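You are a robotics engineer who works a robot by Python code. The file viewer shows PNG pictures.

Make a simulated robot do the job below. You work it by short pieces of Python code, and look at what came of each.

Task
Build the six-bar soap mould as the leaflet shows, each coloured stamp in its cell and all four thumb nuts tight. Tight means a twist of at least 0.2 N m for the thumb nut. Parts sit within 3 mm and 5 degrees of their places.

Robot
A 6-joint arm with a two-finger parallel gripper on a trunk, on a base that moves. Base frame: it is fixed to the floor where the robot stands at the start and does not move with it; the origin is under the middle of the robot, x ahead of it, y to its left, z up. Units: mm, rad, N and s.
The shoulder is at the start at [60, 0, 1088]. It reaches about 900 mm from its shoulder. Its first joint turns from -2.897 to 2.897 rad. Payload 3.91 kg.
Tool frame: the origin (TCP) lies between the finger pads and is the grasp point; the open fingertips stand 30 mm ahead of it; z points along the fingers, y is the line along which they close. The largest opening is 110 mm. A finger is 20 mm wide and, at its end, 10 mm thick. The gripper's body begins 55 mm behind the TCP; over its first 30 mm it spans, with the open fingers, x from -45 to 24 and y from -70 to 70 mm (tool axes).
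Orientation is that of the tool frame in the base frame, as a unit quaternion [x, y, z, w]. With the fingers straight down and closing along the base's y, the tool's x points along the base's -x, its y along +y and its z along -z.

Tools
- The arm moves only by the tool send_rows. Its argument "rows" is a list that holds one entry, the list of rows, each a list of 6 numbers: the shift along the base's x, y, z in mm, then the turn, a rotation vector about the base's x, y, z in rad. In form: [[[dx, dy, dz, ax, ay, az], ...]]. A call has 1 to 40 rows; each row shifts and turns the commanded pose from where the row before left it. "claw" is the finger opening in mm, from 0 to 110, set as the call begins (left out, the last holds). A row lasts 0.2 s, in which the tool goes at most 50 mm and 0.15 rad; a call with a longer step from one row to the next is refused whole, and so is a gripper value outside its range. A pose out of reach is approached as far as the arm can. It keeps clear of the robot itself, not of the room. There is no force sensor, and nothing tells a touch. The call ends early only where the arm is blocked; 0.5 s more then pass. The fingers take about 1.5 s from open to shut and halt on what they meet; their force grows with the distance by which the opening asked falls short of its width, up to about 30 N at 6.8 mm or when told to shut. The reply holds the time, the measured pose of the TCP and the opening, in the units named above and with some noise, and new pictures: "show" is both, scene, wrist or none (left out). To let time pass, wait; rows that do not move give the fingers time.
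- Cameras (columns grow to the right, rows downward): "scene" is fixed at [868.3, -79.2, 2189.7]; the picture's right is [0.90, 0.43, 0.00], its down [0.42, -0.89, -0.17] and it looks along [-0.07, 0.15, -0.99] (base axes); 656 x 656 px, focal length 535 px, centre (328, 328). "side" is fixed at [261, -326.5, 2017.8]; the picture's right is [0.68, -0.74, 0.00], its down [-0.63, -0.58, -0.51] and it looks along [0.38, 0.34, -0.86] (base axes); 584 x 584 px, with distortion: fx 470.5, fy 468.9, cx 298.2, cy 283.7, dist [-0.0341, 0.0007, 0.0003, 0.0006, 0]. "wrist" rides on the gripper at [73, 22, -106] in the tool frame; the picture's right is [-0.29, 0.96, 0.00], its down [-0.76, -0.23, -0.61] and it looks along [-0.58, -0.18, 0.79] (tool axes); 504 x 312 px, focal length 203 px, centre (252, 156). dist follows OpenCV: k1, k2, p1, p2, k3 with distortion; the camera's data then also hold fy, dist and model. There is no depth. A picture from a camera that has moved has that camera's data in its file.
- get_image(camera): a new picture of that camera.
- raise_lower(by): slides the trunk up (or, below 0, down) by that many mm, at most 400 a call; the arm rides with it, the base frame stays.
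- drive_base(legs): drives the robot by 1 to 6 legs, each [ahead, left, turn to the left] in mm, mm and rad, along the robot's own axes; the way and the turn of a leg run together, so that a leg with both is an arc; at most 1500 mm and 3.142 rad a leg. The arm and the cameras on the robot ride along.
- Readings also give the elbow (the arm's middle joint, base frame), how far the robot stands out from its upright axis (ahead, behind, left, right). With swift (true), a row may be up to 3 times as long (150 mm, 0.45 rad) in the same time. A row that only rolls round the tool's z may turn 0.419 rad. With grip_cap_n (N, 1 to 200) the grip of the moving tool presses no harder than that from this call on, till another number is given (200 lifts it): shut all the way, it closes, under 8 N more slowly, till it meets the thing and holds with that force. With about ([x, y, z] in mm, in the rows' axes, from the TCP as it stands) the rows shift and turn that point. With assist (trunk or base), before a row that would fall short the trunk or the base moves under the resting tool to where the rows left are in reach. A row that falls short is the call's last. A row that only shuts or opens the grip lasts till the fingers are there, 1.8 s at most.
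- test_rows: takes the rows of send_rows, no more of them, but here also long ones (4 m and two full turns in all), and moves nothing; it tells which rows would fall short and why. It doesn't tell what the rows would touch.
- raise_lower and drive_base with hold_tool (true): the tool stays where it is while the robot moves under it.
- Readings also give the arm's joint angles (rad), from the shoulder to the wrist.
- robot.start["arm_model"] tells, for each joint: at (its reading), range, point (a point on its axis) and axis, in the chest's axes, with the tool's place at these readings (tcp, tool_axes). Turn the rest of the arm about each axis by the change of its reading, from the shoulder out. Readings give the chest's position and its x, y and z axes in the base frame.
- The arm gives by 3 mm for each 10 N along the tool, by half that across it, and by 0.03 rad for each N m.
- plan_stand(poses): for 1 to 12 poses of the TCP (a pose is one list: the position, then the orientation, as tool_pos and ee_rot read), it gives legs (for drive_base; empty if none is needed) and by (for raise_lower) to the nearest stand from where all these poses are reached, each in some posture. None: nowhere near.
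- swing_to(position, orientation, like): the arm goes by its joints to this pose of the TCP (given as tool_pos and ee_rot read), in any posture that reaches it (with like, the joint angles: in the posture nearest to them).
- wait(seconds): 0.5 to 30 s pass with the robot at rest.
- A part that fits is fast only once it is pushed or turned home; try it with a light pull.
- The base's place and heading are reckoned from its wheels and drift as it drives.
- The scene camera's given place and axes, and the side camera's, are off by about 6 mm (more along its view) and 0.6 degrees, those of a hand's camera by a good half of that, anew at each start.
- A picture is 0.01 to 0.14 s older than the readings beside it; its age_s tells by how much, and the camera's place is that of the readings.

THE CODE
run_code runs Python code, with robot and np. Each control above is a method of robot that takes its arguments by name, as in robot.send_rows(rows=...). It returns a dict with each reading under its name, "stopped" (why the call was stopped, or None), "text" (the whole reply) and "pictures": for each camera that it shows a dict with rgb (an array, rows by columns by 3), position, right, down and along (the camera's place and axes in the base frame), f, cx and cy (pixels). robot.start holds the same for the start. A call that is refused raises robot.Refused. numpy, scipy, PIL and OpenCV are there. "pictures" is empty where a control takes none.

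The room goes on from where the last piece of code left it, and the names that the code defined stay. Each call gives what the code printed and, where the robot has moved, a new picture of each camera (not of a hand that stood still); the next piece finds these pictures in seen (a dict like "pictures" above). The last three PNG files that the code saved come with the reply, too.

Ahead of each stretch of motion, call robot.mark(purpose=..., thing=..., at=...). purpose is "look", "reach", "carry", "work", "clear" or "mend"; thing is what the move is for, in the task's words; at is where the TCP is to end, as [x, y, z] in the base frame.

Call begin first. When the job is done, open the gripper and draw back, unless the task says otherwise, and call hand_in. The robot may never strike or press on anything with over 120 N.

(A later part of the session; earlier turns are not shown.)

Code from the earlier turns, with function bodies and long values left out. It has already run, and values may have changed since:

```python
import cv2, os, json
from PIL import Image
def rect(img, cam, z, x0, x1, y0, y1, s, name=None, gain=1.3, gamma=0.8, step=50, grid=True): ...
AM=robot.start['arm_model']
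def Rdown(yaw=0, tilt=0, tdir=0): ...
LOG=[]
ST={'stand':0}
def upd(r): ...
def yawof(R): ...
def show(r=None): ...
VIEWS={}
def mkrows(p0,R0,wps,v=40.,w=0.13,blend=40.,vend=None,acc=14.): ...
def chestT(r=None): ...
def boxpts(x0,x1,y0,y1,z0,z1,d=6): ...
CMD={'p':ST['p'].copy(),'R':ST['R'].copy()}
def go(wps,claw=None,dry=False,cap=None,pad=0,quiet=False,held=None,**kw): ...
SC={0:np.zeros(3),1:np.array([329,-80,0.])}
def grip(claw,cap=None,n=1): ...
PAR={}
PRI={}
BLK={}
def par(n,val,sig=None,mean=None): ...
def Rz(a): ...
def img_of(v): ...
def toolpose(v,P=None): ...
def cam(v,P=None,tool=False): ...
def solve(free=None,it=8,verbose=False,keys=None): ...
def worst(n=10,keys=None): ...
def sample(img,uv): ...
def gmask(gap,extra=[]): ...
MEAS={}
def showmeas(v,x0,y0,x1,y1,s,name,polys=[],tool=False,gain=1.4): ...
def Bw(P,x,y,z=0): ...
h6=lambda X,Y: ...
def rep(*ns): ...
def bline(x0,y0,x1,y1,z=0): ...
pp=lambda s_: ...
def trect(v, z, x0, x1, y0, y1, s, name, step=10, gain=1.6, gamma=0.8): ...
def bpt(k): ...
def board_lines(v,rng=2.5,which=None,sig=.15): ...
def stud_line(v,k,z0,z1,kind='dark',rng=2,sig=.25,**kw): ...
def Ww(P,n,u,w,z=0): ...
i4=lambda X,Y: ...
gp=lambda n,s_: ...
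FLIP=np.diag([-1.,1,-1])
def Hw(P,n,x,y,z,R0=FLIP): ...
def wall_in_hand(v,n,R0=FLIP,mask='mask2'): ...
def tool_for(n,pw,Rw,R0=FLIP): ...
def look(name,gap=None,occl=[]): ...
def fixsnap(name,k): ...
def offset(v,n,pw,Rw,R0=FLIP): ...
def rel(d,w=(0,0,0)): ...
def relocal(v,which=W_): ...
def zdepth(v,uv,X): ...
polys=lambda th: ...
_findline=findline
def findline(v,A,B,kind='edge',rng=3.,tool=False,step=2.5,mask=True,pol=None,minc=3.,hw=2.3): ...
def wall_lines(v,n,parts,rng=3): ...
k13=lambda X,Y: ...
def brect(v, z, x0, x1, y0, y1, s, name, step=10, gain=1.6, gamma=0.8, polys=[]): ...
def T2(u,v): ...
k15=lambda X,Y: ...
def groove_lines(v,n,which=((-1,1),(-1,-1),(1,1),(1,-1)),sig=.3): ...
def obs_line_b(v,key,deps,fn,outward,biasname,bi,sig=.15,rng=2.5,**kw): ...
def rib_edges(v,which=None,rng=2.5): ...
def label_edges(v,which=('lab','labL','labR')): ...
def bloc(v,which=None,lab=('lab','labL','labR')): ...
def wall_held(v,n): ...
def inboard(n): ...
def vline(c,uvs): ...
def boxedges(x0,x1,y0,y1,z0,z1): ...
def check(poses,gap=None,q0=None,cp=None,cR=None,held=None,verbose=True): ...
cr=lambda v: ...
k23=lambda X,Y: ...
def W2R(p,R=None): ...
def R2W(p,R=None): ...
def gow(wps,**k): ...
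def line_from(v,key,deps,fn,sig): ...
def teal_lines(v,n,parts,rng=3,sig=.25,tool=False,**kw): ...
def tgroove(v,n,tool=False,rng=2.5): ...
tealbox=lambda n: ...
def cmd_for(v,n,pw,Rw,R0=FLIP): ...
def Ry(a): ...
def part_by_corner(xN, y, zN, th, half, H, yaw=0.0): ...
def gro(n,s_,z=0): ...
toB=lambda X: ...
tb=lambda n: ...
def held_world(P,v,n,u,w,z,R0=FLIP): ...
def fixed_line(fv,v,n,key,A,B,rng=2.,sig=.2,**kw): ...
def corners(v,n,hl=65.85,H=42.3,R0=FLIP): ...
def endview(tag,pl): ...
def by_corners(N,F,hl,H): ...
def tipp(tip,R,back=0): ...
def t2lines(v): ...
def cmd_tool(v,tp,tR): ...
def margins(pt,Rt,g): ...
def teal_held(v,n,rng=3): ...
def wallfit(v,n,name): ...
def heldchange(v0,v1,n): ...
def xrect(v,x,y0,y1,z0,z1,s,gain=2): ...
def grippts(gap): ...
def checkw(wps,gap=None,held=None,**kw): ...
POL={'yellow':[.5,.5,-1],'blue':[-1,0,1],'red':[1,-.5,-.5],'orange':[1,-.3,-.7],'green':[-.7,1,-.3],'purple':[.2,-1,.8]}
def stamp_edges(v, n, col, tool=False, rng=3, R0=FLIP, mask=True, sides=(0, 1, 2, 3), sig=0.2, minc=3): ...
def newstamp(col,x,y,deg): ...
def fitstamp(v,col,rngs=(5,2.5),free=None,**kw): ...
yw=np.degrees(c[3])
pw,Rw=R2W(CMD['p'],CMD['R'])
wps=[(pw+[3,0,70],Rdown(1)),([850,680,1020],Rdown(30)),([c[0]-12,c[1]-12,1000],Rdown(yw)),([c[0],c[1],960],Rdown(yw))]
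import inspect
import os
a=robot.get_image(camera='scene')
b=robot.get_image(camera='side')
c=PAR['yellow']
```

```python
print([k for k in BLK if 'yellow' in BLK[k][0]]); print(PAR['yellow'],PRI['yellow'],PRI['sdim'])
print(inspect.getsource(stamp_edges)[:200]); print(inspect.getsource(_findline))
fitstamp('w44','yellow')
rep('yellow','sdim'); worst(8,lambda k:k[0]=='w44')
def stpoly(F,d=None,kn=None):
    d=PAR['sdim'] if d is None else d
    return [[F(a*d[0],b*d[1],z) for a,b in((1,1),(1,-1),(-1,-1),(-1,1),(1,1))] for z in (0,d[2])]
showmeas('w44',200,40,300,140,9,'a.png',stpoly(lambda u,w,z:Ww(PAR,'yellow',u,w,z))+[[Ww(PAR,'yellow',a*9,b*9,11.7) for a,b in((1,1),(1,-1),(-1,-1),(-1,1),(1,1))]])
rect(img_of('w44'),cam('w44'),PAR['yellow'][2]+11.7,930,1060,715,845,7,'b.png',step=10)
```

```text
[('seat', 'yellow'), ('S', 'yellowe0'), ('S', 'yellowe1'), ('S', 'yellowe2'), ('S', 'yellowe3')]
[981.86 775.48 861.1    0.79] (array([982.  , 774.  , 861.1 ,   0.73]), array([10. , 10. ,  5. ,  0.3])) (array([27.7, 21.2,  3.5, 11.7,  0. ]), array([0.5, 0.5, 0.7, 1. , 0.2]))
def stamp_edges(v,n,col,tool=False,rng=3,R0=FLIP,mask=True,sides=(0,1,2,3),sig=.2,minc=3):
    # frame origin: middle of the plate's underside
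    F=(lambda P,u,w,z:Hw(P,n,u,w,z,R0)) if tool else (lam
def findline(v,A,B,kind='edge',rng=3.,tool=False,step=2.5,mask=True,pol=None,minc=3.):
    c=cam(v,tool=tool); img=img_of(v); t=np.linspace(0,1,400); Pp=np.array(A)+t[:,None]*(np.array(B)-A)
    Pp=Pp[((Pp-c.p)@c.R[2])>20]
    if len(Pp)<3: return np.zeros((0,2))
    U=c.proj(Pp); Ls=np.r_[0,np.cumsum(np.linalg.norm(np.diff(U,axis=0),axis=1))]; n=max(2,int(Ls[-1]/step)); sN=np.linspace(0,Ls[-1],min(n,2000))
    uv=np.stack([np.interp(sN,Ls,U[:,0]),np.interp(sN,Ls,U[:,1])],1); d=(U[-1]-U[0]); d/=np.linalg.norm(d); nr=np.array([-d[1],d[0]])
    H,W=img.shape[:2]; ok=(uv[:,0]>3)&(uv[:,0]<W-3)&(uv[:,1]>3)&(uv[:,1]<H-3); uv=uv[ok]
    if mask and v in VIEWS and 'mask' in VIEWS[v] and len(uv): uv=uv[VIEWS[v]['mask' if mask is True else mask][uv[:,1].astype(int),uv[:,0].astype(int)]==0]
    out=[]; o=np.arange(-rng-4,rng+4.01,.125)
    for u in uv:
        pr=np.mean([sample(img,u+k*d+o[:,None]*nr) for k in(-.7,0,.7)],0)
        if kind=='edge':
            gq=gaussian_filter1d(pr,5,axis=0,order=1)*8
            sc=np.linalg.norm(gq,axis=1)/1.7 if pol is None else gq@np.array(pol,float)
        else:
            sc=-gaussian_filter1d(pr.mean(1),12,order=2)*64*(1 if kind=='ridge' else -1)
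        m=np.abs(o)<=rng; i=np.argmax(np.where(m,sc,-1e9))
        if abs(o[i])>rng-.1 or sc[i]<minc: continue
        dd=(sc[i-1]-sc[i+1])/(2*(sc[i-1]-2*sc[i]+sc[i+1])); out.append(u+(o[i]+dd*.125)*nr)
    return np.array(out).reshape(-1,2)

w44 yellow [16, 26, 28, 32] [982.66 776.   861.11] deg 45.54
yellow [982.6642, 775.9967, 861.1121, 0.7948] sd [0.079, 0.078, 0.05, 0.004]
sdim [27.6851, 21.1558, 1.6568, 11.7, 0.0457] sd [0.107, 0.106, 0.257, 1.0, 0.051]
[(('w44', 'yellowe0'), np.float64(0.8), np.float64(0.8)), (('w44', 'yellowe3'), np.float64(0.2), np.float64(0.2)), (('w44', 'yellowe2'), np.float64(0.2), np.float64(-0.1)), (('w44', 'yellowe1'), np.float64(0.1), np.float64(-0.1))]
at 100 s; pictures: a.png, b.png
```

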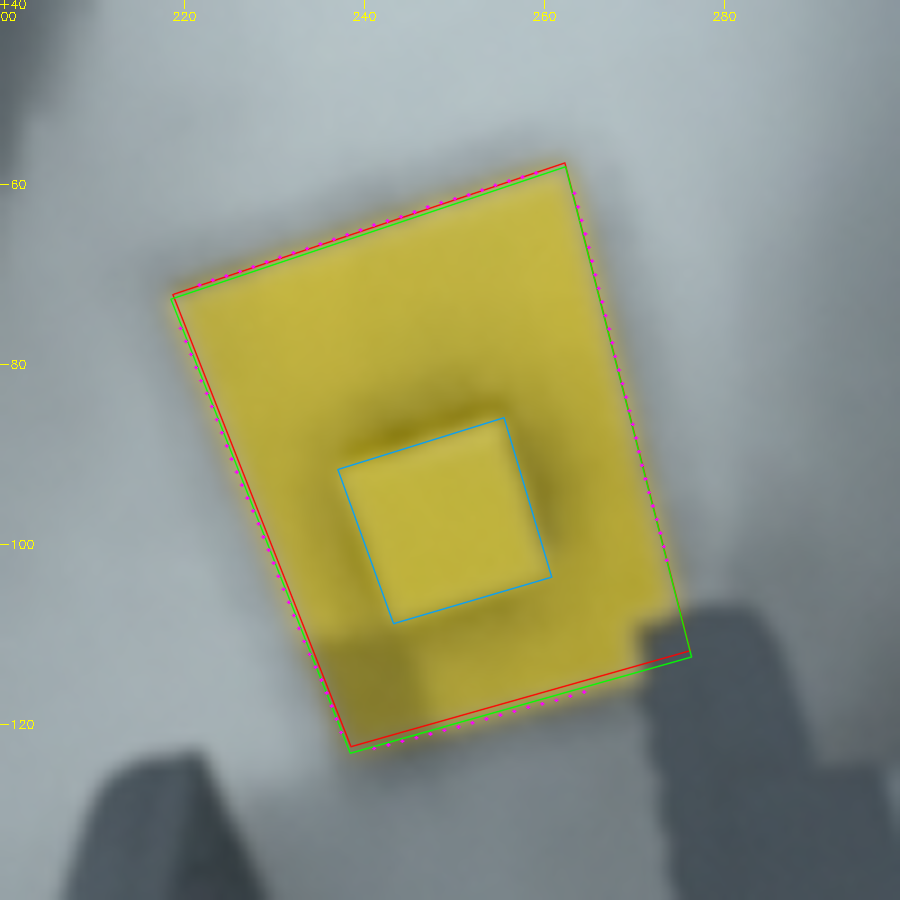

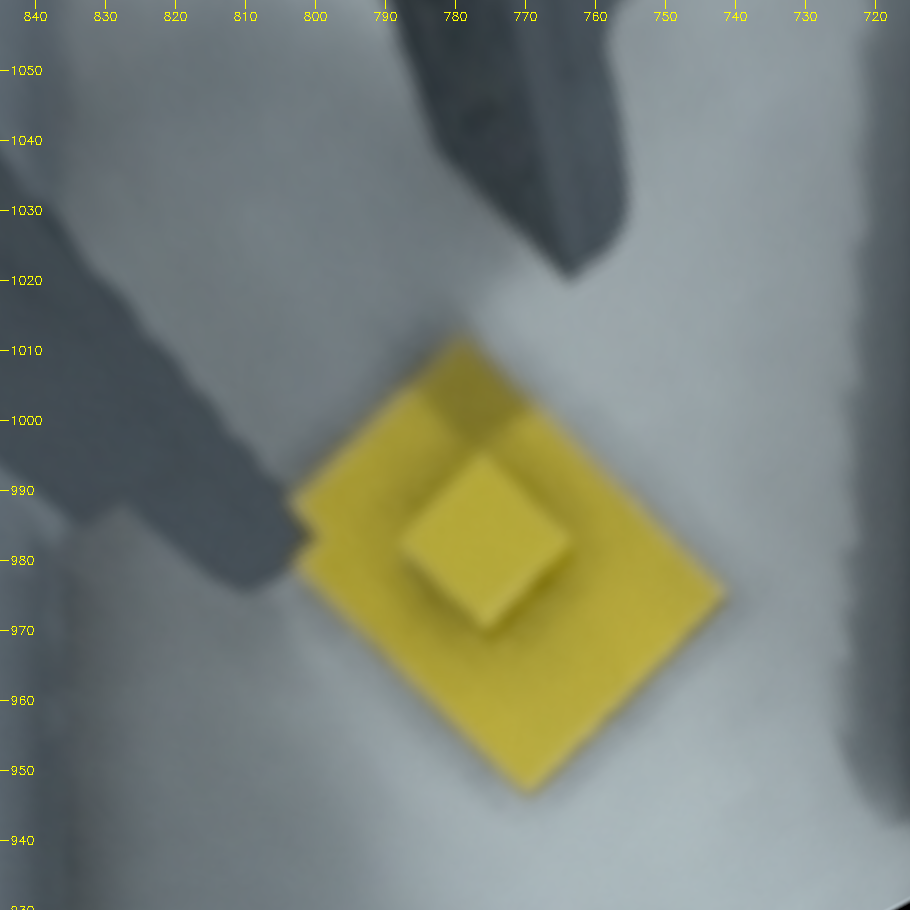

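```python
c=PAR['yellow']; p,R=cmd_tool('w44',np.array([c[0],c[1],896.]),Rdown(np.degrees(c[3]))); print(p,yawof(R),R[:,2],CMD['p'])
p[2]=897.; R=Rdown(yawof(R)-0.2)
go([(p,R)],claw=28,v=30)
look('w45'); print(toolpose('w45')[0])
fitstamp('w45','yellow',free=['yellow','dv_w45','dv_w44','sdim']); rep('sdim','dv_w45','dv_w44')
pt,Rt=toolpose('w45'); print(Rt.T@(PAR['yellow'][:3]-pt),yawof(Rt))
showmeas('w45',170,40,330,180,6,'a.png',stpoly(lambda u,w,z:Ww(PAR,'yellow',u,w,z))+[[Ww(PAR,'yellow',a*9,b*9,11.7) for a,b in((1,1),(1,-1),(-1,-1),(-1,1),(1,1))]])
```

```text
[983.31 781.48 898.35] 45.48584814057802 [-0.  0. -1.] [983.81 782.32 960.  ]
t 101.5 pos [983.9, 782.9, 896.2] yaw 45.43 z-axis [-0.0034, 0.0029, -1.0] gap 28.2 stopped None q [-0.449, 1.306, 0.0, 0.504, 0.002, 1.332, -0.342] base [328.5, 493.4, 0.002] chest z 1088.2
  err [ 0.59  1.42 -0.8 ] [0.0029, 0.0034, 0.0026]
[981.54 775.92 897.17]
w45 yellow [18, 35, 13, 12] [981.85 775.52 861.11] deg 45.41
sdim [27.7968, 21.2322, 1.7636, 11.7, -0.0054] sd [0.086, 0.077, 0.165, 1.0, 0.044]
dv_w45 [0.7455, -0.1338, -0.9644, -0.0005, 0.0003, 0.0] sd [0.249, 0.237, 0.323, 0.002, 0.002, 0.002]
dv_w44 [-0.6494, -0.3856, -0.5985, -0.0006, 0.0009, -0.0001] sd [0.282, 0.274, 0.408, 0.002, 0.002, 0.002]
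[ 0.48  0.1  35.1 ] 45.80922252245407
at 102 s; pictures: scene, wrist, side, a.png
```

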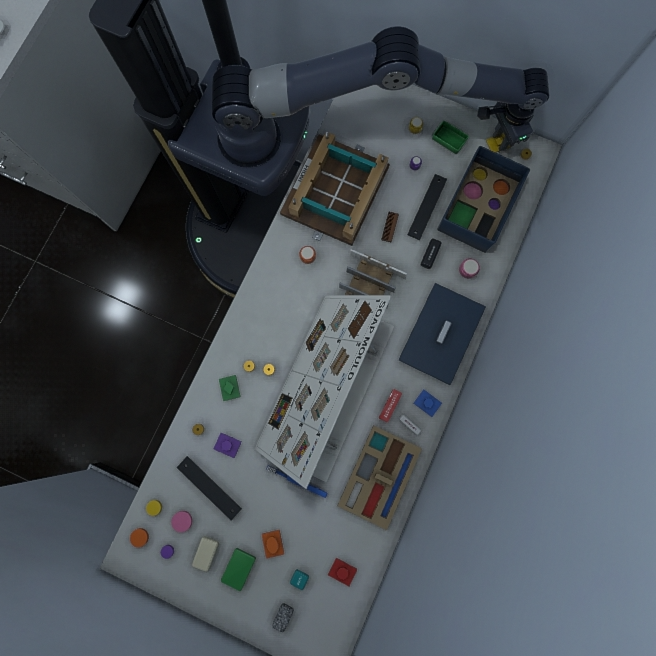

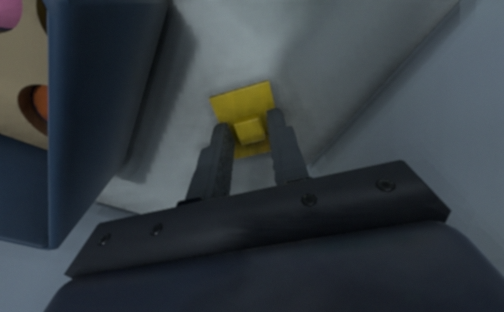

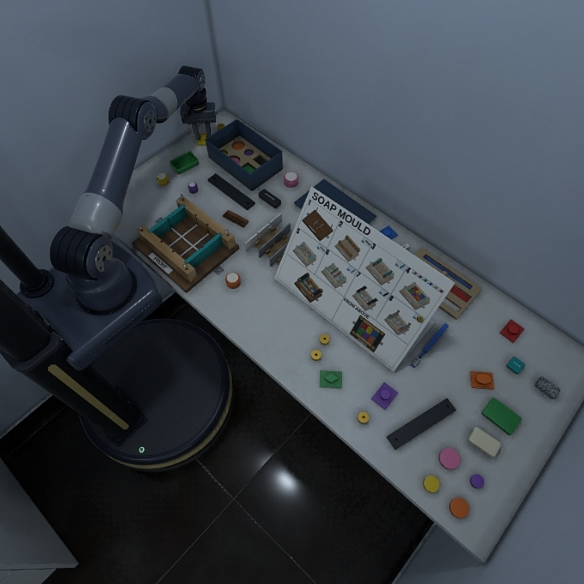

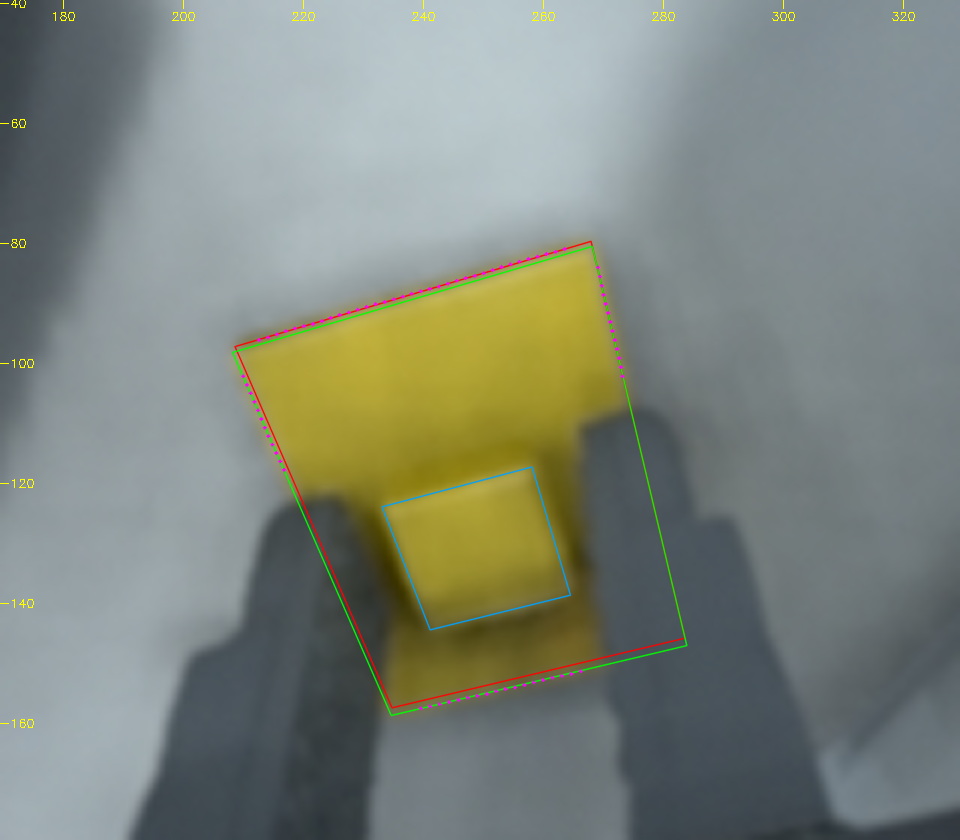

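```python
grip(0,cap=25)
byaw=np.degrees(PAR['board'][3]); pw,Rw=R2W(CMD['p'],CMD['R'])
tgt=Bw(PAR,32.1,0,35.1); print(tgt)
hov=Bw(PAR,27,0,35.1+6)
wps=[(pw+[-4,-4,95],Rw),([860,660,1010],Rdown(25)),(hov+[0,0,75],Rdown(byaw)),(hov,Rdown(byaw))]
m,qs=checkw(wps,gap=18,blend=45)
robot.mark(purpose='carry',thing='yellow stamp',at=[float(x) for x in W2R(tgt)])
if 13<ST['gap']<20:
    gow(wps,blend=45)
    look('w46'); Image.fromarray(cv2.resize(img_of('w46').astype(np.uint8),None,fx=3,fy=3,interpolation=cv2.INTER_CUBIC)).save('a.png')
```

```text
t 102.4 pos [983.9, 782.0, 896.9] yaw 45.28 z-axis [0.0037, 0.0015, -1.0] gap 17.7 stopped None q [-0.45, 1.299, 0.0, 0.518, 0.0, 1.319, -0.34] base [328.5, 493.4, 0.002] chest z 1088.2
[682.49 468.37 914.19]
n 18 ikerr 0.0 arm-leaf 259 grip-leaf 233 back 107 left 13 zmin 880.1 
 q min [-0.45  0.3   0.    0.51  0.    0.56 -0.35] 
 q max [ 0.06  1.28  0.    2.11  0.    1.43 -0.01] end [ 0.06  0.47  0.    2.11  0.    0.56 -0.06]
t 107.1 pos [677.5, 478.6, 919.5] yaw 0.34 z-axis [0.004, 0.0, -1.0] gap 17.6 stopped None q [0.051, 0.468, 0.0, 2.115, 0.002, 0.552, -0.056] base [328.5, 493.4, 0.002] chest z 1088.0
  err [ 0.13  1.47 -0.69] [0.0, -0.004, 0.0033]
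at 107 s; pictures: scene, wrist, side, a.png
```

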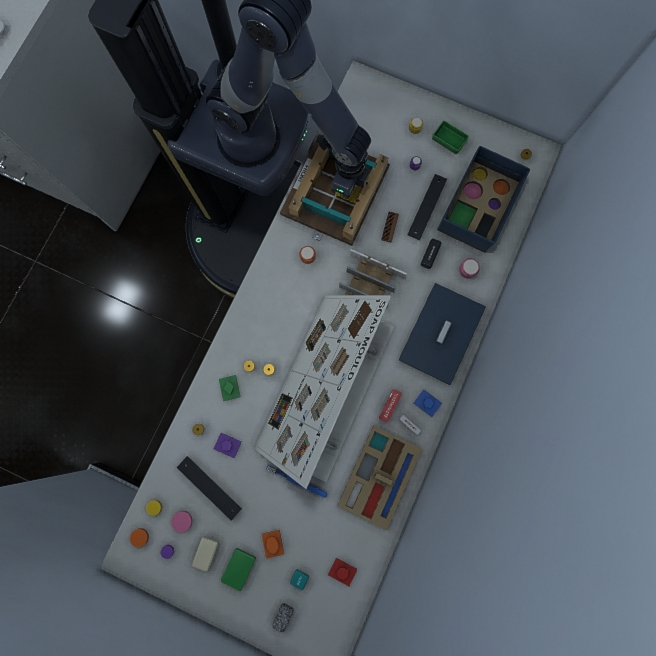

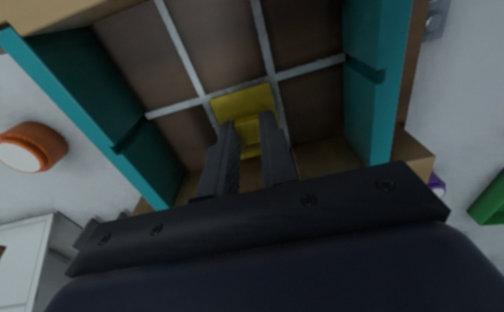

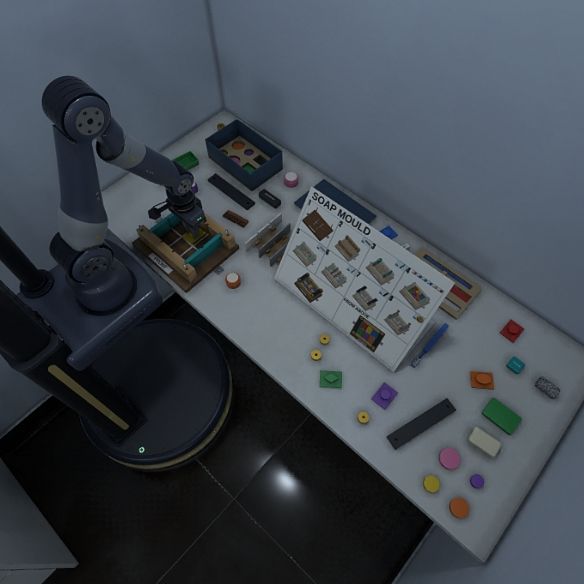

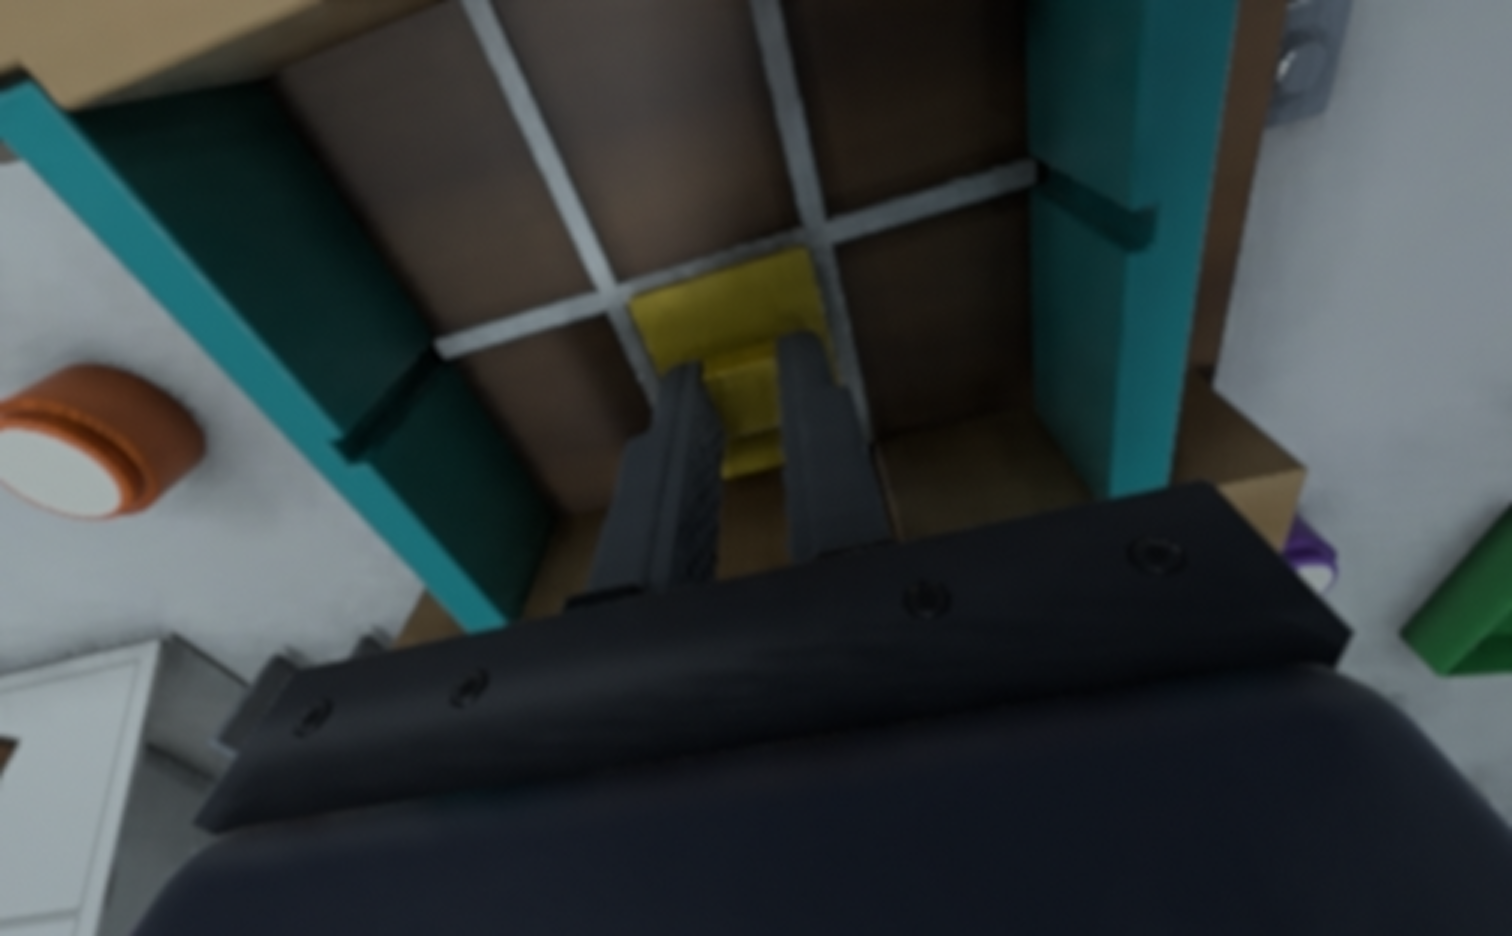

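```python
print(FLIP)
def newheld(n,p,yawdeg=0,sig=(1.5,1.,.7,.01,.01,.05)):
    # yawdeg: turn of the plate's long axis about world z, from the hand's own forward direction
    par(n,[p[0],p[1],p[2],0,0,-np.radians(yawdeg)],sig)
def stbox(n,m=2.): 
    d=PAR['sdim']; return np.array([Hw(PAR,n,a*(d[0]+m),b*(d[1]+m),z) for a in(1,-1) for b in(1,-1) for z in(-1,d[2]+1)])
def fitheld(v,n,col,rngs=(4,2),**kw):
    for r_ in rngs: o=stamp_edges(v,n,col,tool=True,rng=r_,mask='mask2',**kw); solve(free=[n])
    print('held',o,np.round(PAR[n][:3],2),np.round(np.degrees(PAR[n][3:]),2))
def heldB(v,n):
    o=toB(held_world(PAR,v,n,0,0,0)); e=toB(held_world(PAR,v,n,1,0,0))-o; f=toB(held_world(PAR,v,n,0,1,0))-o
    return o,np.degrees(np.arctan2(e[1],e[0])),np.degrees(e[2]),np.degrees(f[2])
newheld('hy',[.5,0,35.1]); fitheld('w46','hy','yellow')
VIEWS['w46']['mask']=gmask(ST['gap'],[stbox('hy')])
print(bloc('w46',['cx1','cx3','cy1','cy3','cx2','cx4'],None)); rep('dv_w46'); worst(8,lambda k:k[0]=='w46')
print(heldB('w46','hy'))
showmeas('w46',130,0,370,180,5,'a.png',stpoly(lambda u,w,z:held_world(PAR,'w46','hy',u,w,z)))
```

```text
[[-1.  0.  0.]
 [ 0.  1.  0.]
 [ 0.  0. -1.]]
held [7, 35, 16, 11] [ 0.12  0.5  33.28] [ 0.13 -0.24 -0.4 ]
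(222, 0)
dv_w46 [-1.3876, -0.5747, -1.0828, -0.0013, 0.002, -0.0006] sd [0.097, 0.065, 0.154, 0.002, 0.002, 0.001]
[(('w46', 'cx2+1'), np.float64(0.8), np.float64(-0.7)), (('w46', 'cx4-1'), np.float64(0.8), np.float64(0.5)), (('w46', 'cx3-1'), np.float64(0.7), np.float64(-0.7)), (('w46', 'cy3-1'), np.float64(0.6), np.float64(-0.3)), (('w46', 'cx1-1'), np.float64(0.6), np.float64(0.5)), (('w46', 'cx3+1'), np.float64(0.6), np.float64(0.5)), (('w46', 'hye2'), np.float64(0.5), np.float64(-0.2)), (('w46', 'cy3+1'), np.float64(0.4), np.float64(0.4))]
(array([26.7 ,  1.61,  6.96]), np.float64(0.4975979075930372), np.float64(0.5116209646050485), np.float64(-0.2501414429958568))
at 107 s; pictures: a.png
```

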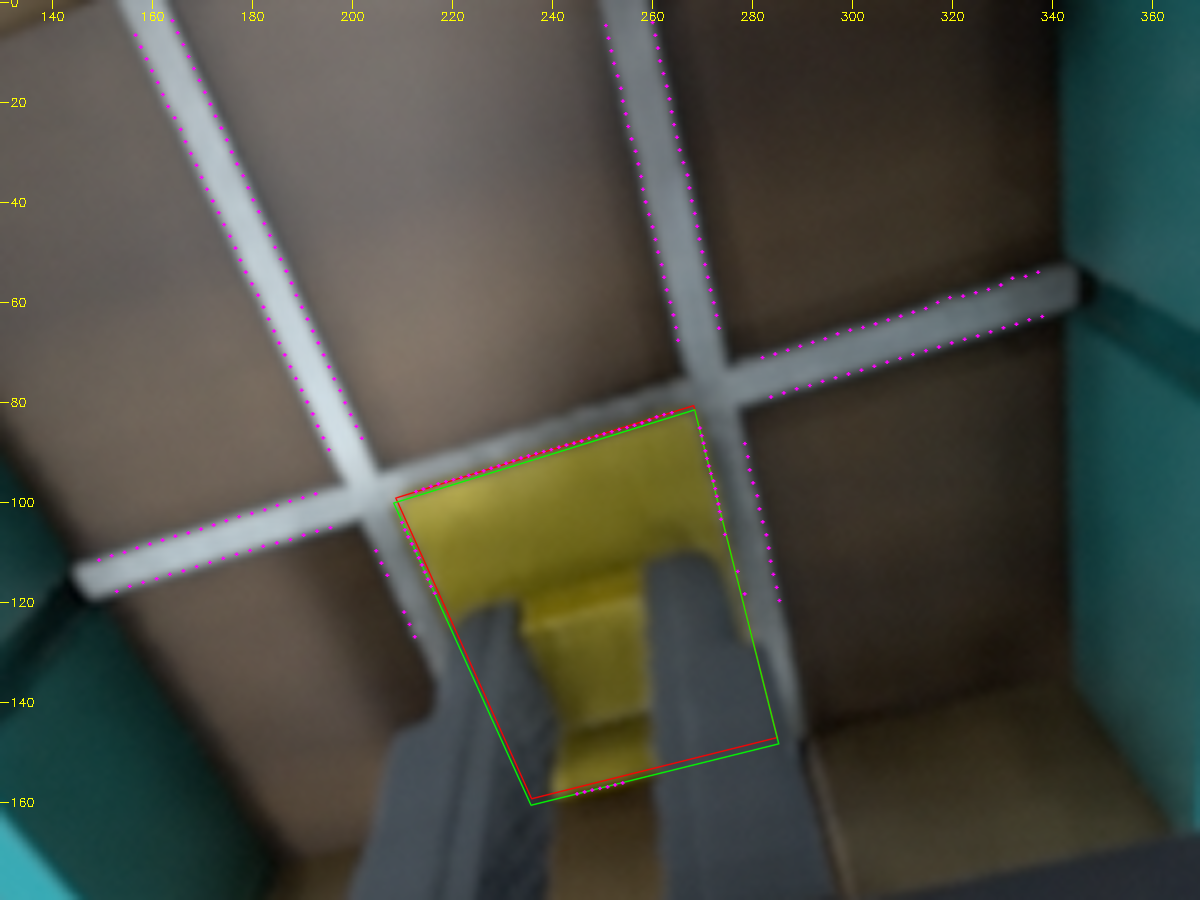

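```python
newheld('hy',[0,0.3,34.5],sig=(1.5,1,.15,.005,.005,.05)); fitheld('w46','hy','yellow'); print(heldB('w46','hy'))
def place_cmd(v,n,bx,by,bz,yawdeg=0):
    """command that shifts the held stamp to board (bx,by,bz), turning only about z"""
    o,yw,_,_=heldB(v,n); dy=(yawdeg-yw+90)%180-90; pt,Rt=toolpose(v)
    Rn=Rz(np.radians(dy)); ow=held_world(PAR,v,n,0,0,0); tp=Bw(PAR,bx,by,bz)-Rn@(ow-pt)
    return cmd_tool(v,tp,Rn@Rt)
p,R=place_cmd('w46','hy',32.2,0,-0.2); print(p-CMD['p'],yawof(R)-yawof(CMD['R']))
go([(p+[0,0,2.5],R),(p,R)],v=8,blend=2)
look('w47',occl=[stbox('hy')]); print(bloc('w47',['cx1','cx3','cy1','cy3','cx2','cx4','cy2'],None)); fitheld('w47','hy','yellow'); print(heldB('w47','hy'))
def onboard(v,n,col,o,yw,mask='mask2',**kw):
    par(n,[*Bw(PAR,o[0],o[1],0),PAR['board'][3]+np.radians(yw)],[5,5,.01,.2])
    for r_ in(3,2): k=stamp_edges(v,n,col,rng=r_,mask=mask,**kw); solve(free=[n])
    print(n,k,'board xy',np.round(toB(PAR[n][:3])[:2],2),'deg %.2f'%np.degrees(PAR[n][3]-PAR['board'][3]))
onboard('w47','yB','yellow',[32,0],0)
showmeas('w47',130,0,370,180,5,'a.png',stpoly(lambda u,w,z:Ww(PAR,'yB',u,w,z)))
```

```text
held [7, 35, 15, 11] [-0.27  0.44 34.18] [ 0.23 -0.37 -0.67]
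(array([27.1 ,  1.55,  6.06]), np.float64(0.7628698456807722), np.float64(0.6420952570327098), np.float64(-0.35861583031674743))
[ 5.1  -1.53 -6.26] -0.7628698456807939
t 107.8 pos [682.9, 476.3, 915.5] yaw -0.69 z-axis [0.004, -0.0, -1.0] gap 17.6 stopped None q [0.056, 0.49, 0.0, 2.101, 0.002, 0.545, -0.044] base [328.5, 493.4, 0.002] chest z 1088.0
  err [0.43 0.7  1.57] [-0.0, -0.004, -0.0014]
(247, 0)
held [7, 35, 17, 11] [ 0.04  0.61 33.89] [ 0.5  -0.24 -0.75]
(array([31.44,  0.26,  2.01]), np.float64(-0.08483028652854535), np.float64(0.3374683921406551), np.float64(-0.587022201062957))
yB [7, 35, 20, 11] board xy [32.07  0.54] deg 1.44
at 108 s; pictures: scene, wrist, side, a.png
```

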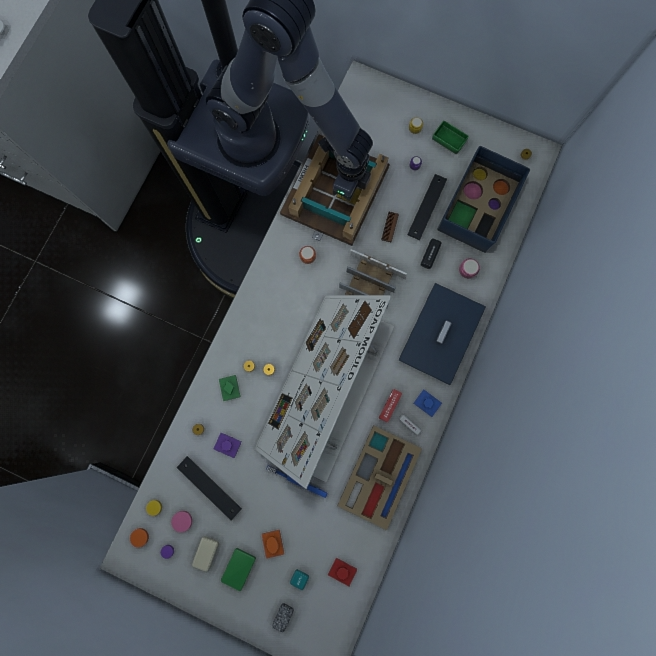

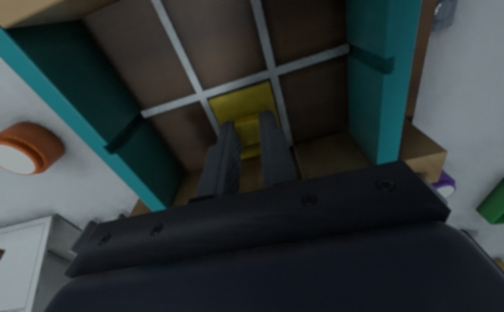

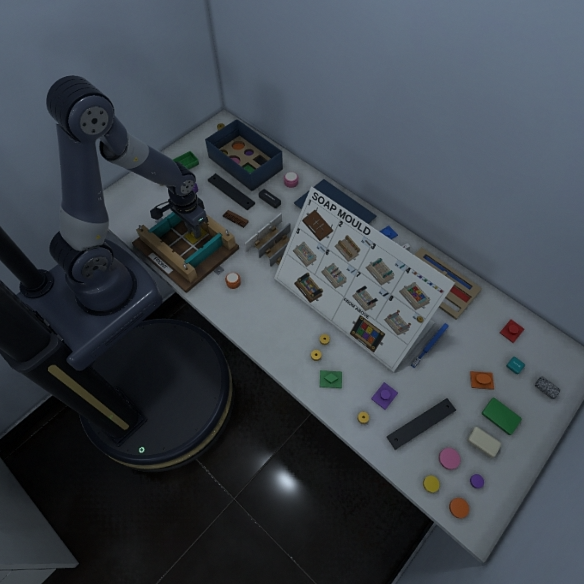

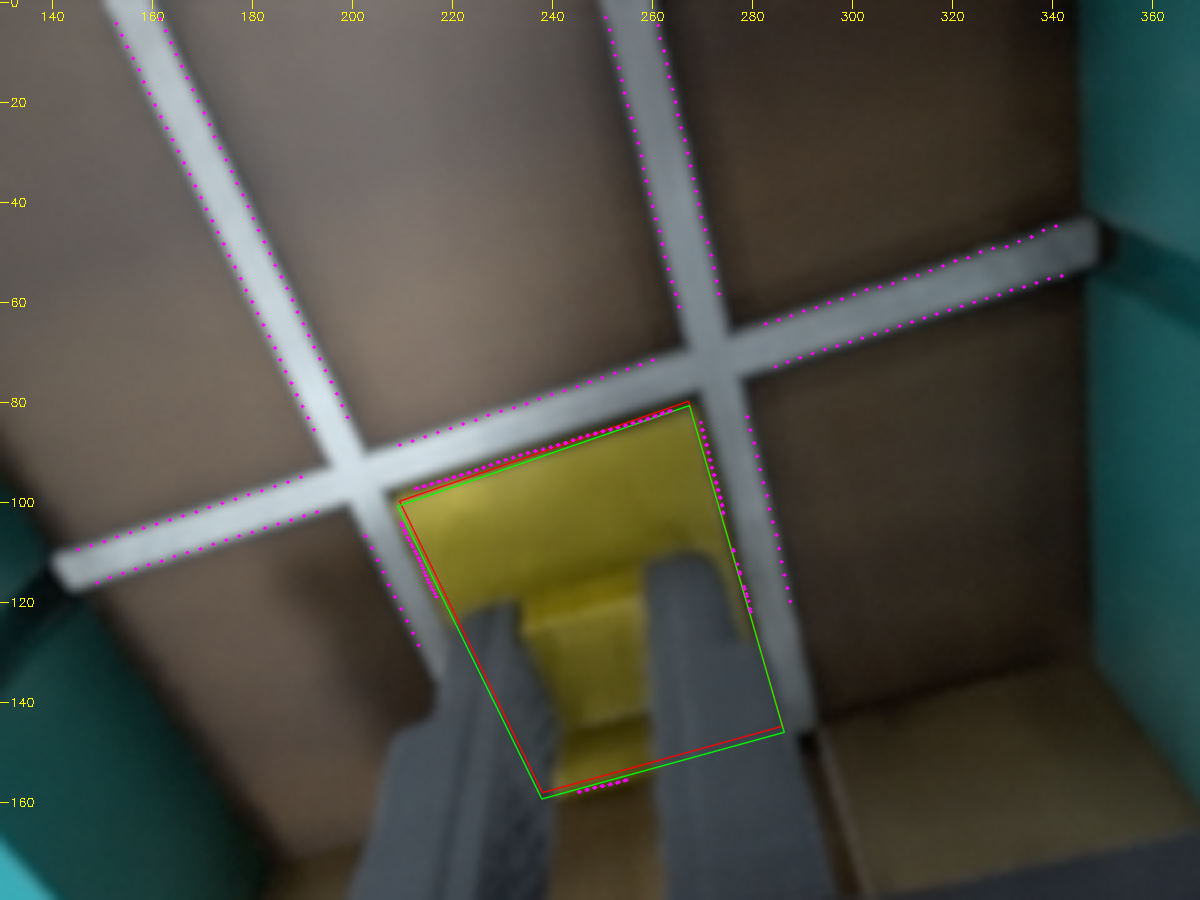

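```python
def stamp_edges(v,n,col,tool=False,rng=3,R0=FLIP,mask=True,sides=(0,1,2,3),sig=.2,minc=3):
    F=(lambda P,u,w,z:Hw(P,n,u,w,z,R0)) if tool else (lambda P,u,w,z:Ww(P,n,u,w,z))
    c=cam(v,tool=tool); o=F(PAR,0,0,0); ax=np.array([F(PAR,1,0,0)-o,F(PAR,0,1,0)-o]); cl=ax@(c.p-o); out=[]; bn='b_'+v+n
    if bn not in PAR: par(bn,[0.],[.5])
    for i,(k,s_) in enumerate(((0,1),(0,-1),(1,1),(1,-1))):
        if i not in sides: continue
        vis=cl[k]*s_>PAR['sdim'][k]
        def fn(P,k=k,s_=s_,vis=vis):
            d=P['sdim']; z=0 if vis else d[2]; e=d[1-k]-3
            return (F(P,s_*d[0],-e,z),F(P,s_*d[0],e,z)) if k==0 else (F(P,-e,s_*d[1],z),F(P,e,s_*d[1],z))
        A,B=fn(PAR); U=c.proj(np.array([A,B,(A+B)/2,(A+B)/2-ax[k]*s_])); d=U[1]-U[0]; sg=np.sign(np.array([-d[1],d[0]])@(U[3]-U[2]))
        out.append(obs_line_b(v,n+'e%d'%i,[n,'sdim'],fn,ax[k]*s_,bn,0,sig=sig,rng=rng,tool=tool,mask=mask,pol=sg*np.array(POL[col]),minc=minc,step=1.5))
    return out
def onboard(v,n,col,o,yw,mask='mask2',**kw):
    par(n,[*Bw(PAR,o[0],o[1],0),PAR['board'][3]+np.radians(yw)],[5,5,.01,.2])
    for k in [k for k in BLK if n in BLK[k][0]]: BLK.pop(k); MEAS.pop(k,None)
    for r_ in(3,2): k=stamp_edges(v,n,col,rng=r_,mask=mask,**kw); solve(free=[n,'b_'+v+n])
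    print(n,k,'board xy',np.round(toB(PAR[n][:3])[:2],2),'deg %.2f'%np.degrees(PAR[n][3]-PAR['board'][3]),'bias %.2f'%PAR['b_'+v+n][0])
def fitheld(v,n,col,rngs=(4,2),**kw):
    for r_ in rngs: o=stamp_edges(v,n,col,tool=True,rng=r_,mask='mask2',**kw); solve(free=[n,'b_'+v+n])
    print('held',o,np.round(PAR[n][:3],2),np.round(np.degrees(PAR[n][3:]),2),'bias %.2f'%PAR['b_'+v+n][0])
def fitstamp(v,col,rngs=(5,2.5),free=None,**kw):
    for r_ in rngs: o=stamp_edges(v,col,col,rng=r_,**kw); solve(free=(free or [col])+['b_'+v+col])
    print(v,col,o,PAR[col][:3],'deg %.2f'%np.degrees(PAR[col][3]),'bias %.2f'%PAR['b_'+v+col][0])
onboard('w47','yB','yellow',[32,0],0); rep('dv_w47','dv_w46'); print(toB(toolpose('w47')[0]),toB(toolpose('w46')[0]))
brect('w47',0,-15,70,-40,40,11,'a.png',step=5)
for l in LOG[-4:]: print(l['clock'],l['tool_pos'])
```

```text
yB [7, 35, 13, 11] board xy [32.35 -0.14] deg -0.56 bias 0.85
dv_w47 [-2.266, -0.5618, -0.0829, -0.0016, 0.0019, -0.0008] sd [0.084, 0.059, 0.149, 0.002, 0.002, 0.001]
dv_w46 [-1.3876, -0.5747, -1.0828, -0.0013, 0.002, -0.0006] sd [0.097, 0.065, 0.154, 0.002, 0.002, 0.001]
[31.41 -0.3  35.9 ] [26.66  1.18 40.24]
101.5 [983.9, 782.9, 896.2]
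102.4 [983.9, 782.0, 896.9]
107.1 [677.5, 478.6, 919.5]
107.8 [682.9, 476.3, 915.5]
at 108 s; pictures: a.png
```

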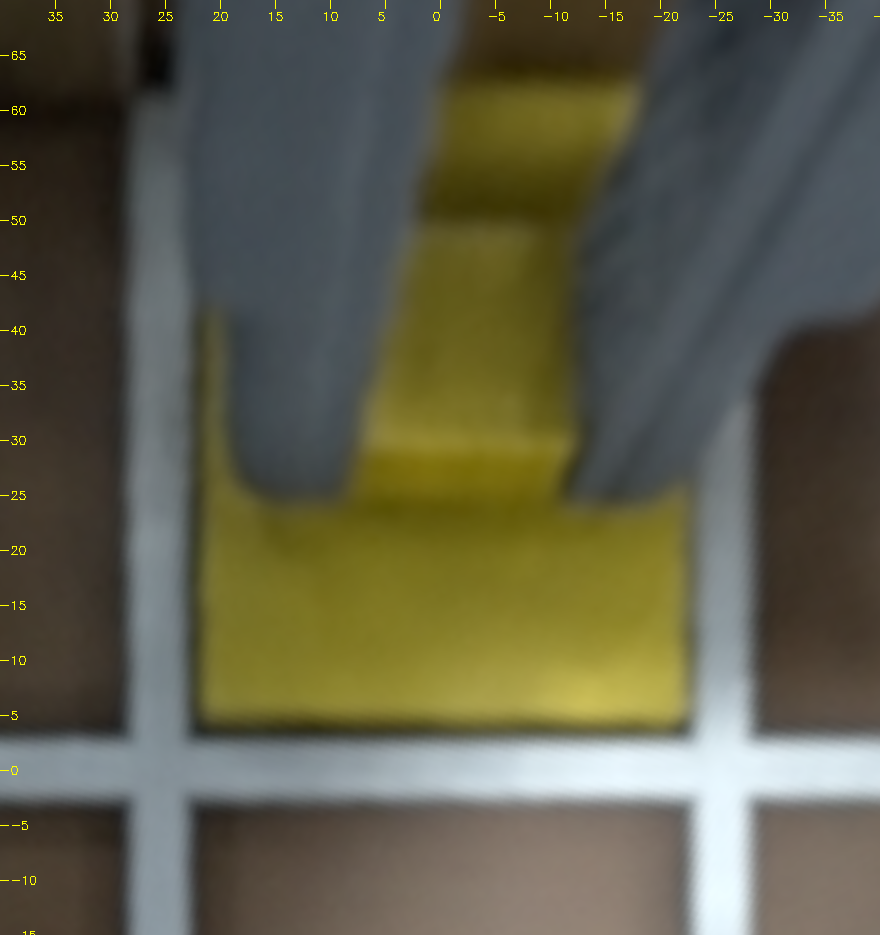

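```python
print(AM['range']); print(chestT()); print(ST['r']['text'])
cp0,cR0=chestT(); b0=np.array(ST['r']['robot x, y, heading'])
def tryst(bx,by,dz,poses,hd=0):
    cp=np.array([bx,by,0])+Rz(hd)@(cp0-[b0[0],b0[1],0])+[0,0,dz]; cR=Rz(hd)@cR0; out=[]
    for nm,p,R in poses:
        az=np.arctan2(p[1]-by,p[0]-bx-60)-hd; q0=[-az,0.9,0,1.2,0,1.0,az+hd-np.radians(yawof(R))]
        m,qs=check([(np.array(p,float),R)],gap=30,q0=q0,cp=cp,cR=cR,verbose=False); out.append('%s e%.0f L%.0f q4 %.2f'%(nm,m[0,0],m[0,1],qs[0,3]))
    print((bx,by),' | '.join(out))
ps=[('blue',[1083,58,897],Rdown(0)),('red',[1057,-387,897],Rdown(-30)),('redH',[1040,-380,990],Rdown(-30)),('or',[882,-400,897],Rdown(-50)),('cellR',[682,519,990],Rdown(30))]
for bx in(360,380,400,420,440):
    for by in(-40,-80): tryst(bx,by,60,ps)
```

```text
[[-2.86234, 2.86234], [-1.46608, 2.05949], [0.0, 0.0], [0.03491, 2.6529], [-2.86234, 2.86234], [-2.00713, 2.00713], [-3.00197, 3.00197]]
(array([ 327.1,  491.9, 1088. ]), array([[ 1., -0.,  0.],
       [ 0.,  1.,  0.],
       [-0., -0.,  1.]]))
clock: 107.8
tool_pos: [682.9, 476.3, 915.5]
ee_rot: [0.006, 1.0, 0.0, 0.002]
finger_gap: 17.6
joint angles: [0.056, 0.49, 0.0, 2.101, 0.002, 0.545, -0.044]
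elbow: [531.3, 481.8, 1423.5]
joints allow a turn about the tool's z of: [2.967, -2.967]
trunk travel left (down, up): [-528.0, 62.0]
robot x, y, heading: [328.5, 493.4, 0.002]
stands out: [403.0, 296.0, 296.0, 296.0]
chest position: [327.1, 491.9, 1088.0]
chest axes: [[1.0, 0.0014, -0.0004], [-0.0014, 1.0, -0.0004], [0.0004, 0.0004, 1.0]]
(360, -40) blue e0 L-9 q4 0.41 | red e17 L16 q4 -0.17 | redH e5 L41 q4 -0.17 | or e0 L119 q4 0.99 | cellR e0 L305 q4 0.80
(360, -80) blue e0 L-16 q4 0.33 | red e5 L26 q4 -0.17 | redH e0 L73 q4 0.19 | or e0 L125 q4 1.11 | cellR e0 L287 q4 0.55
(380, -40) blue e0 L8 q4 0.58 | red e5 L11 q4 -0.17 | redH e0 L62 q4 0.18 | or e0 L119 q4 1.07 | cellR e0 L302 q4 0.85
(380, -80) blue e0 L3 q4 0.52 | red e0 L34 q4 0.19 | redH e0 L89 q4 0.41 | or e0 L124 q4 1.18 | cellR e0 L285 q4 0.61
(400, -40) blue e0 L22 q4 0.72 | red e0 L20 q4 0.17 | redH e0 L80 q4 0.40 | or e0 L118 q4 1.14 | cellR e0 L298 q4 0.89
(400, -80) blue e0 L18 q4 0.67 | red e0 L41 q4 0.41 | redH e0 L100 q4 0.57 | or e0 L124 q4 1.25 | cellR e0 L282 q4 0.66
(420, -40) blue e0 L35 q4 0.84 | red e0 L28 q4 0.39 | redH e0 L92 q4 0.55 | or e0 L118 q4 1.21 | cellR e0 L294 q4 0.93
(420, -80) blue e0 L31 q4 0.80 | red e0 L49 q4 0.56 | redH e0 L108 q4 0.70 | or e0 L124 q4 1.32 | cellR e0 L278 q4 0.71
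(440, -40) blue e0 L45 q4 0.95 | red e0 L37 q4 0.54 | redH e0 L101 q4 0.68 | or e0 L118 q4 1.28 | cellR e0 L290 q4 0.97
(440, -80) blue e0 L42 q4 0.91 | red e0 L58 q4 0.69 | redH e0 L116 q4 0.81 | or e0 L124 q4 1.39 | cellR e0 L275 q4 0.75
at 108 s; pictures: none, as the robot has not moved
```

```python
robot.mark(purpose='clear',thing='yellow stamp',at=[float(x) for x in CMD['p']+[-15,0,150]])
grip(26)
go([rel([0,0,45]),rel([-15,0,90])],claw=36,blend=25) if False else go([rel([0,0,45]),rel([-15,0,90])],blend=25)
look('w48')
print(bloc('w48',['cx1','cx3','cy1','cy3','cx2','cx4','cy2'],None)); onboard('w48','yB','yellow',[32,0],0)
brect('w48',0,-70,70,-85,85,6,'a.png')
```

```text
t 108.4 pos [682.1, 476.8, 913.8] yaw -0.69 z-axis [0.004, -0.0, -1.0] gap 26.1 stopped None q [0.056, 0.494, 0.0, 2.103, 0.002, 0.539, -0.044] base [328.5, 493.4, 0.002] chest z 1087.9
t 109.9 pos [668.2, 475.2, 1003.9] yaw -0.69 z-axis [0.006, -0.0, -1.0] gap 26.1 stopped None q [0.063, 0.202, 0.0, 2.073, 0.002, 0.86, -0.051] base [328.5, 493.4, 0.002] chest z 1088.0
  err [ 0.73 -0.4  -0.03] [-0.0, -0.006, -0.0014]
(225, 0)
yB [9, 22, 22, 27] board xy [32.44 -0.1 ] deg -0.42 bias 0.46
at 110 s; pictures: scene, wrist, side, a.png
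```

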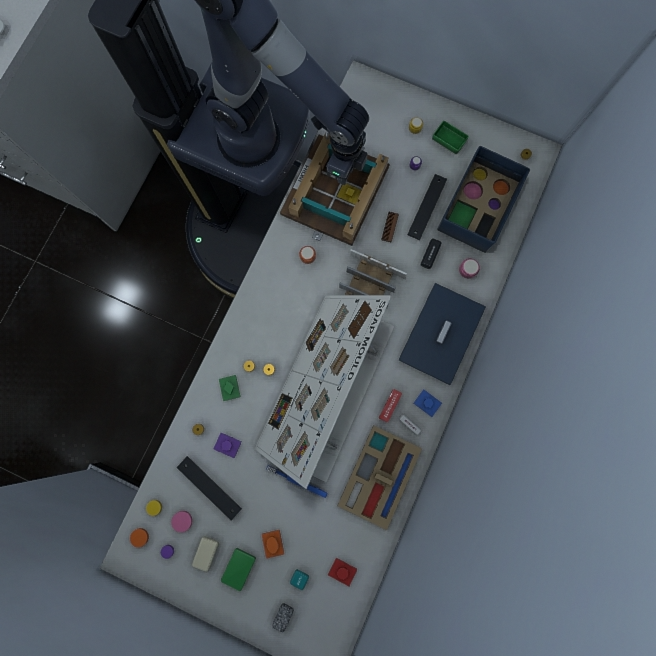

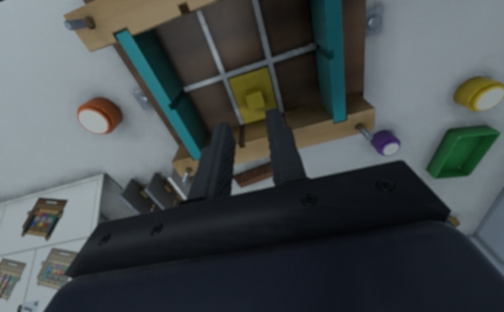

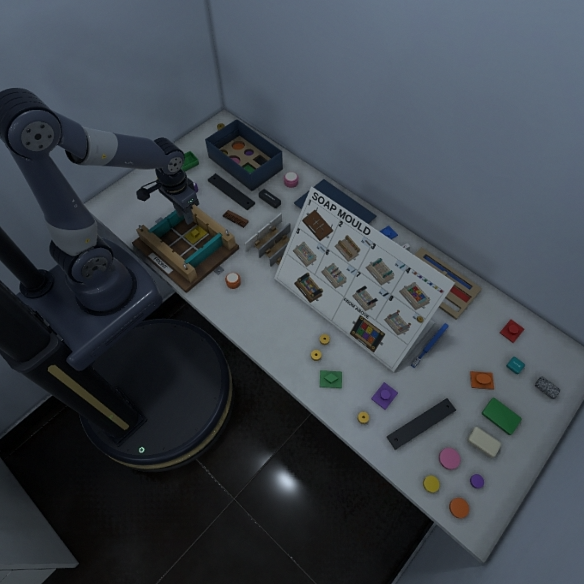

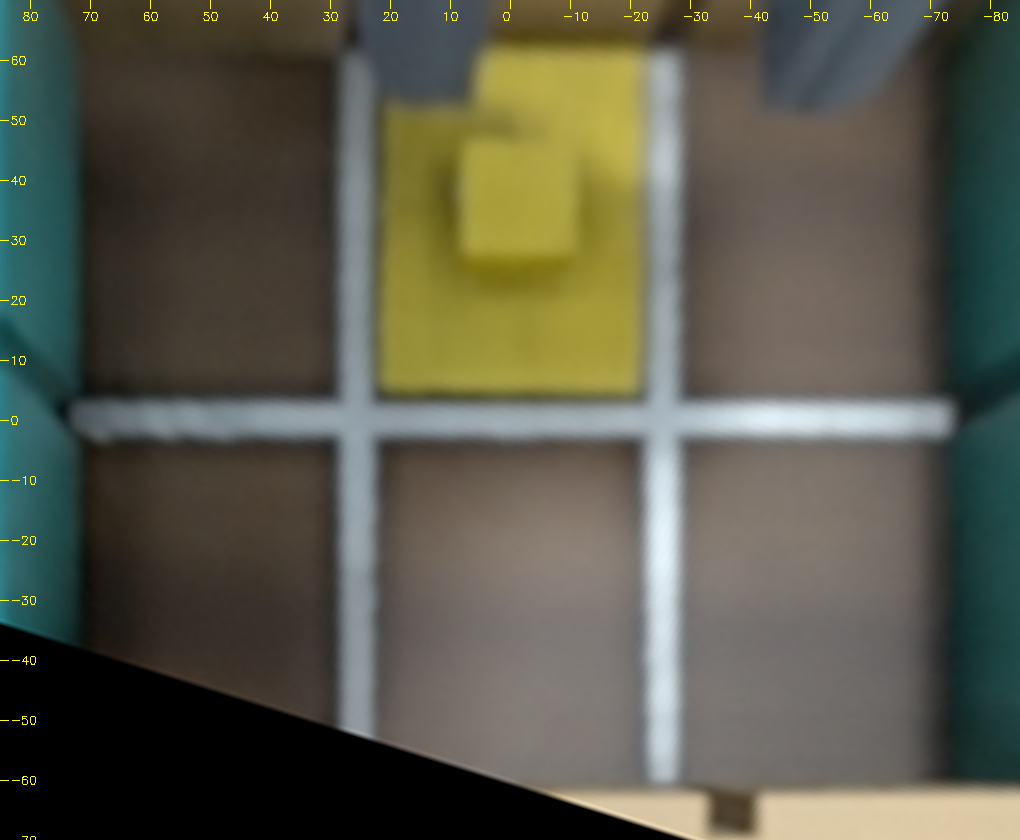

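```python
robot.mark(purpose='reach',thing='red stamp',at=[1057.,-387.,897.])
upd(robot.raise_lower(by=60)); show()
r=upd(robot.drive_base(legs=[[20,-290,0],[77,-260,0]])); show(); print(r['text'])
b=r['robot x, y, heading']; ST['stand']=3; SC[3]=np.array([b[0],b[1],0.]); CMD['p']=ST['p'].copy(); CMD['R']=Rdown(yawof(ST['R']))
look('w49'); print(PAR['st3'],PAR['st2'])
Image.fromarray(cv2.resize(img_of('w49').astype(np.uint8),None,fx=3,fy=3,interpolation=cv2.INTER_CUBIC)).save('a.png')
```

```text
t 111.2 pos [669.9, 475.3, 1064.1] yaw -0.69 z-axis [0.004, -0.0, -1.0] gap 26.1 stopped None q [0.065, 0.208, 0.0, 2.072, 0.002, 0.859, -0.052] base [328.5, 493.4, 0.002] chest z 1148.7
t 114.8 pos [763.8, -84.1, 1065.7] yaw -1.49 z-axis [0.004, -0.0001, -1.0] gap 26.1 stopped None q [0.065, 0.206, 0.0, 2.072, 0.002, 0.86, -0.052] base [424.5, -65.2, -0.007] chest z 1147.4
clock: 114.8
tool_pos: [763.8, -84.1, 1065.7]
ee_rot: [0.013, 1.0, 0.0, 0.002]
finger_gap: 26.1
joint angles: [0.065, 0.206, 0.0, 2.072, 0.002, 0.86, -0.052]
elbow: [526.6, -66.6, 1510.4]
trunk travel left (down, up): [-588.0, 2.0]
robot x, y, heading: [424.5, -65.2, -0.007]
stands out: [388.0, 296.0, 296.0, 296.0]
chest position: [422.3, -62.7, 1147.4]
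chest axes: [[0.9999, -0.0114, -0.0002], [0.0114, 0.9999, -0.0008], [0.0002, 0.0008, 1.0]]
[0. 0. 0.] [ -0.08 -11.04   0.01]
at 115 s; pictures: scene, wrist, side, a.png
```

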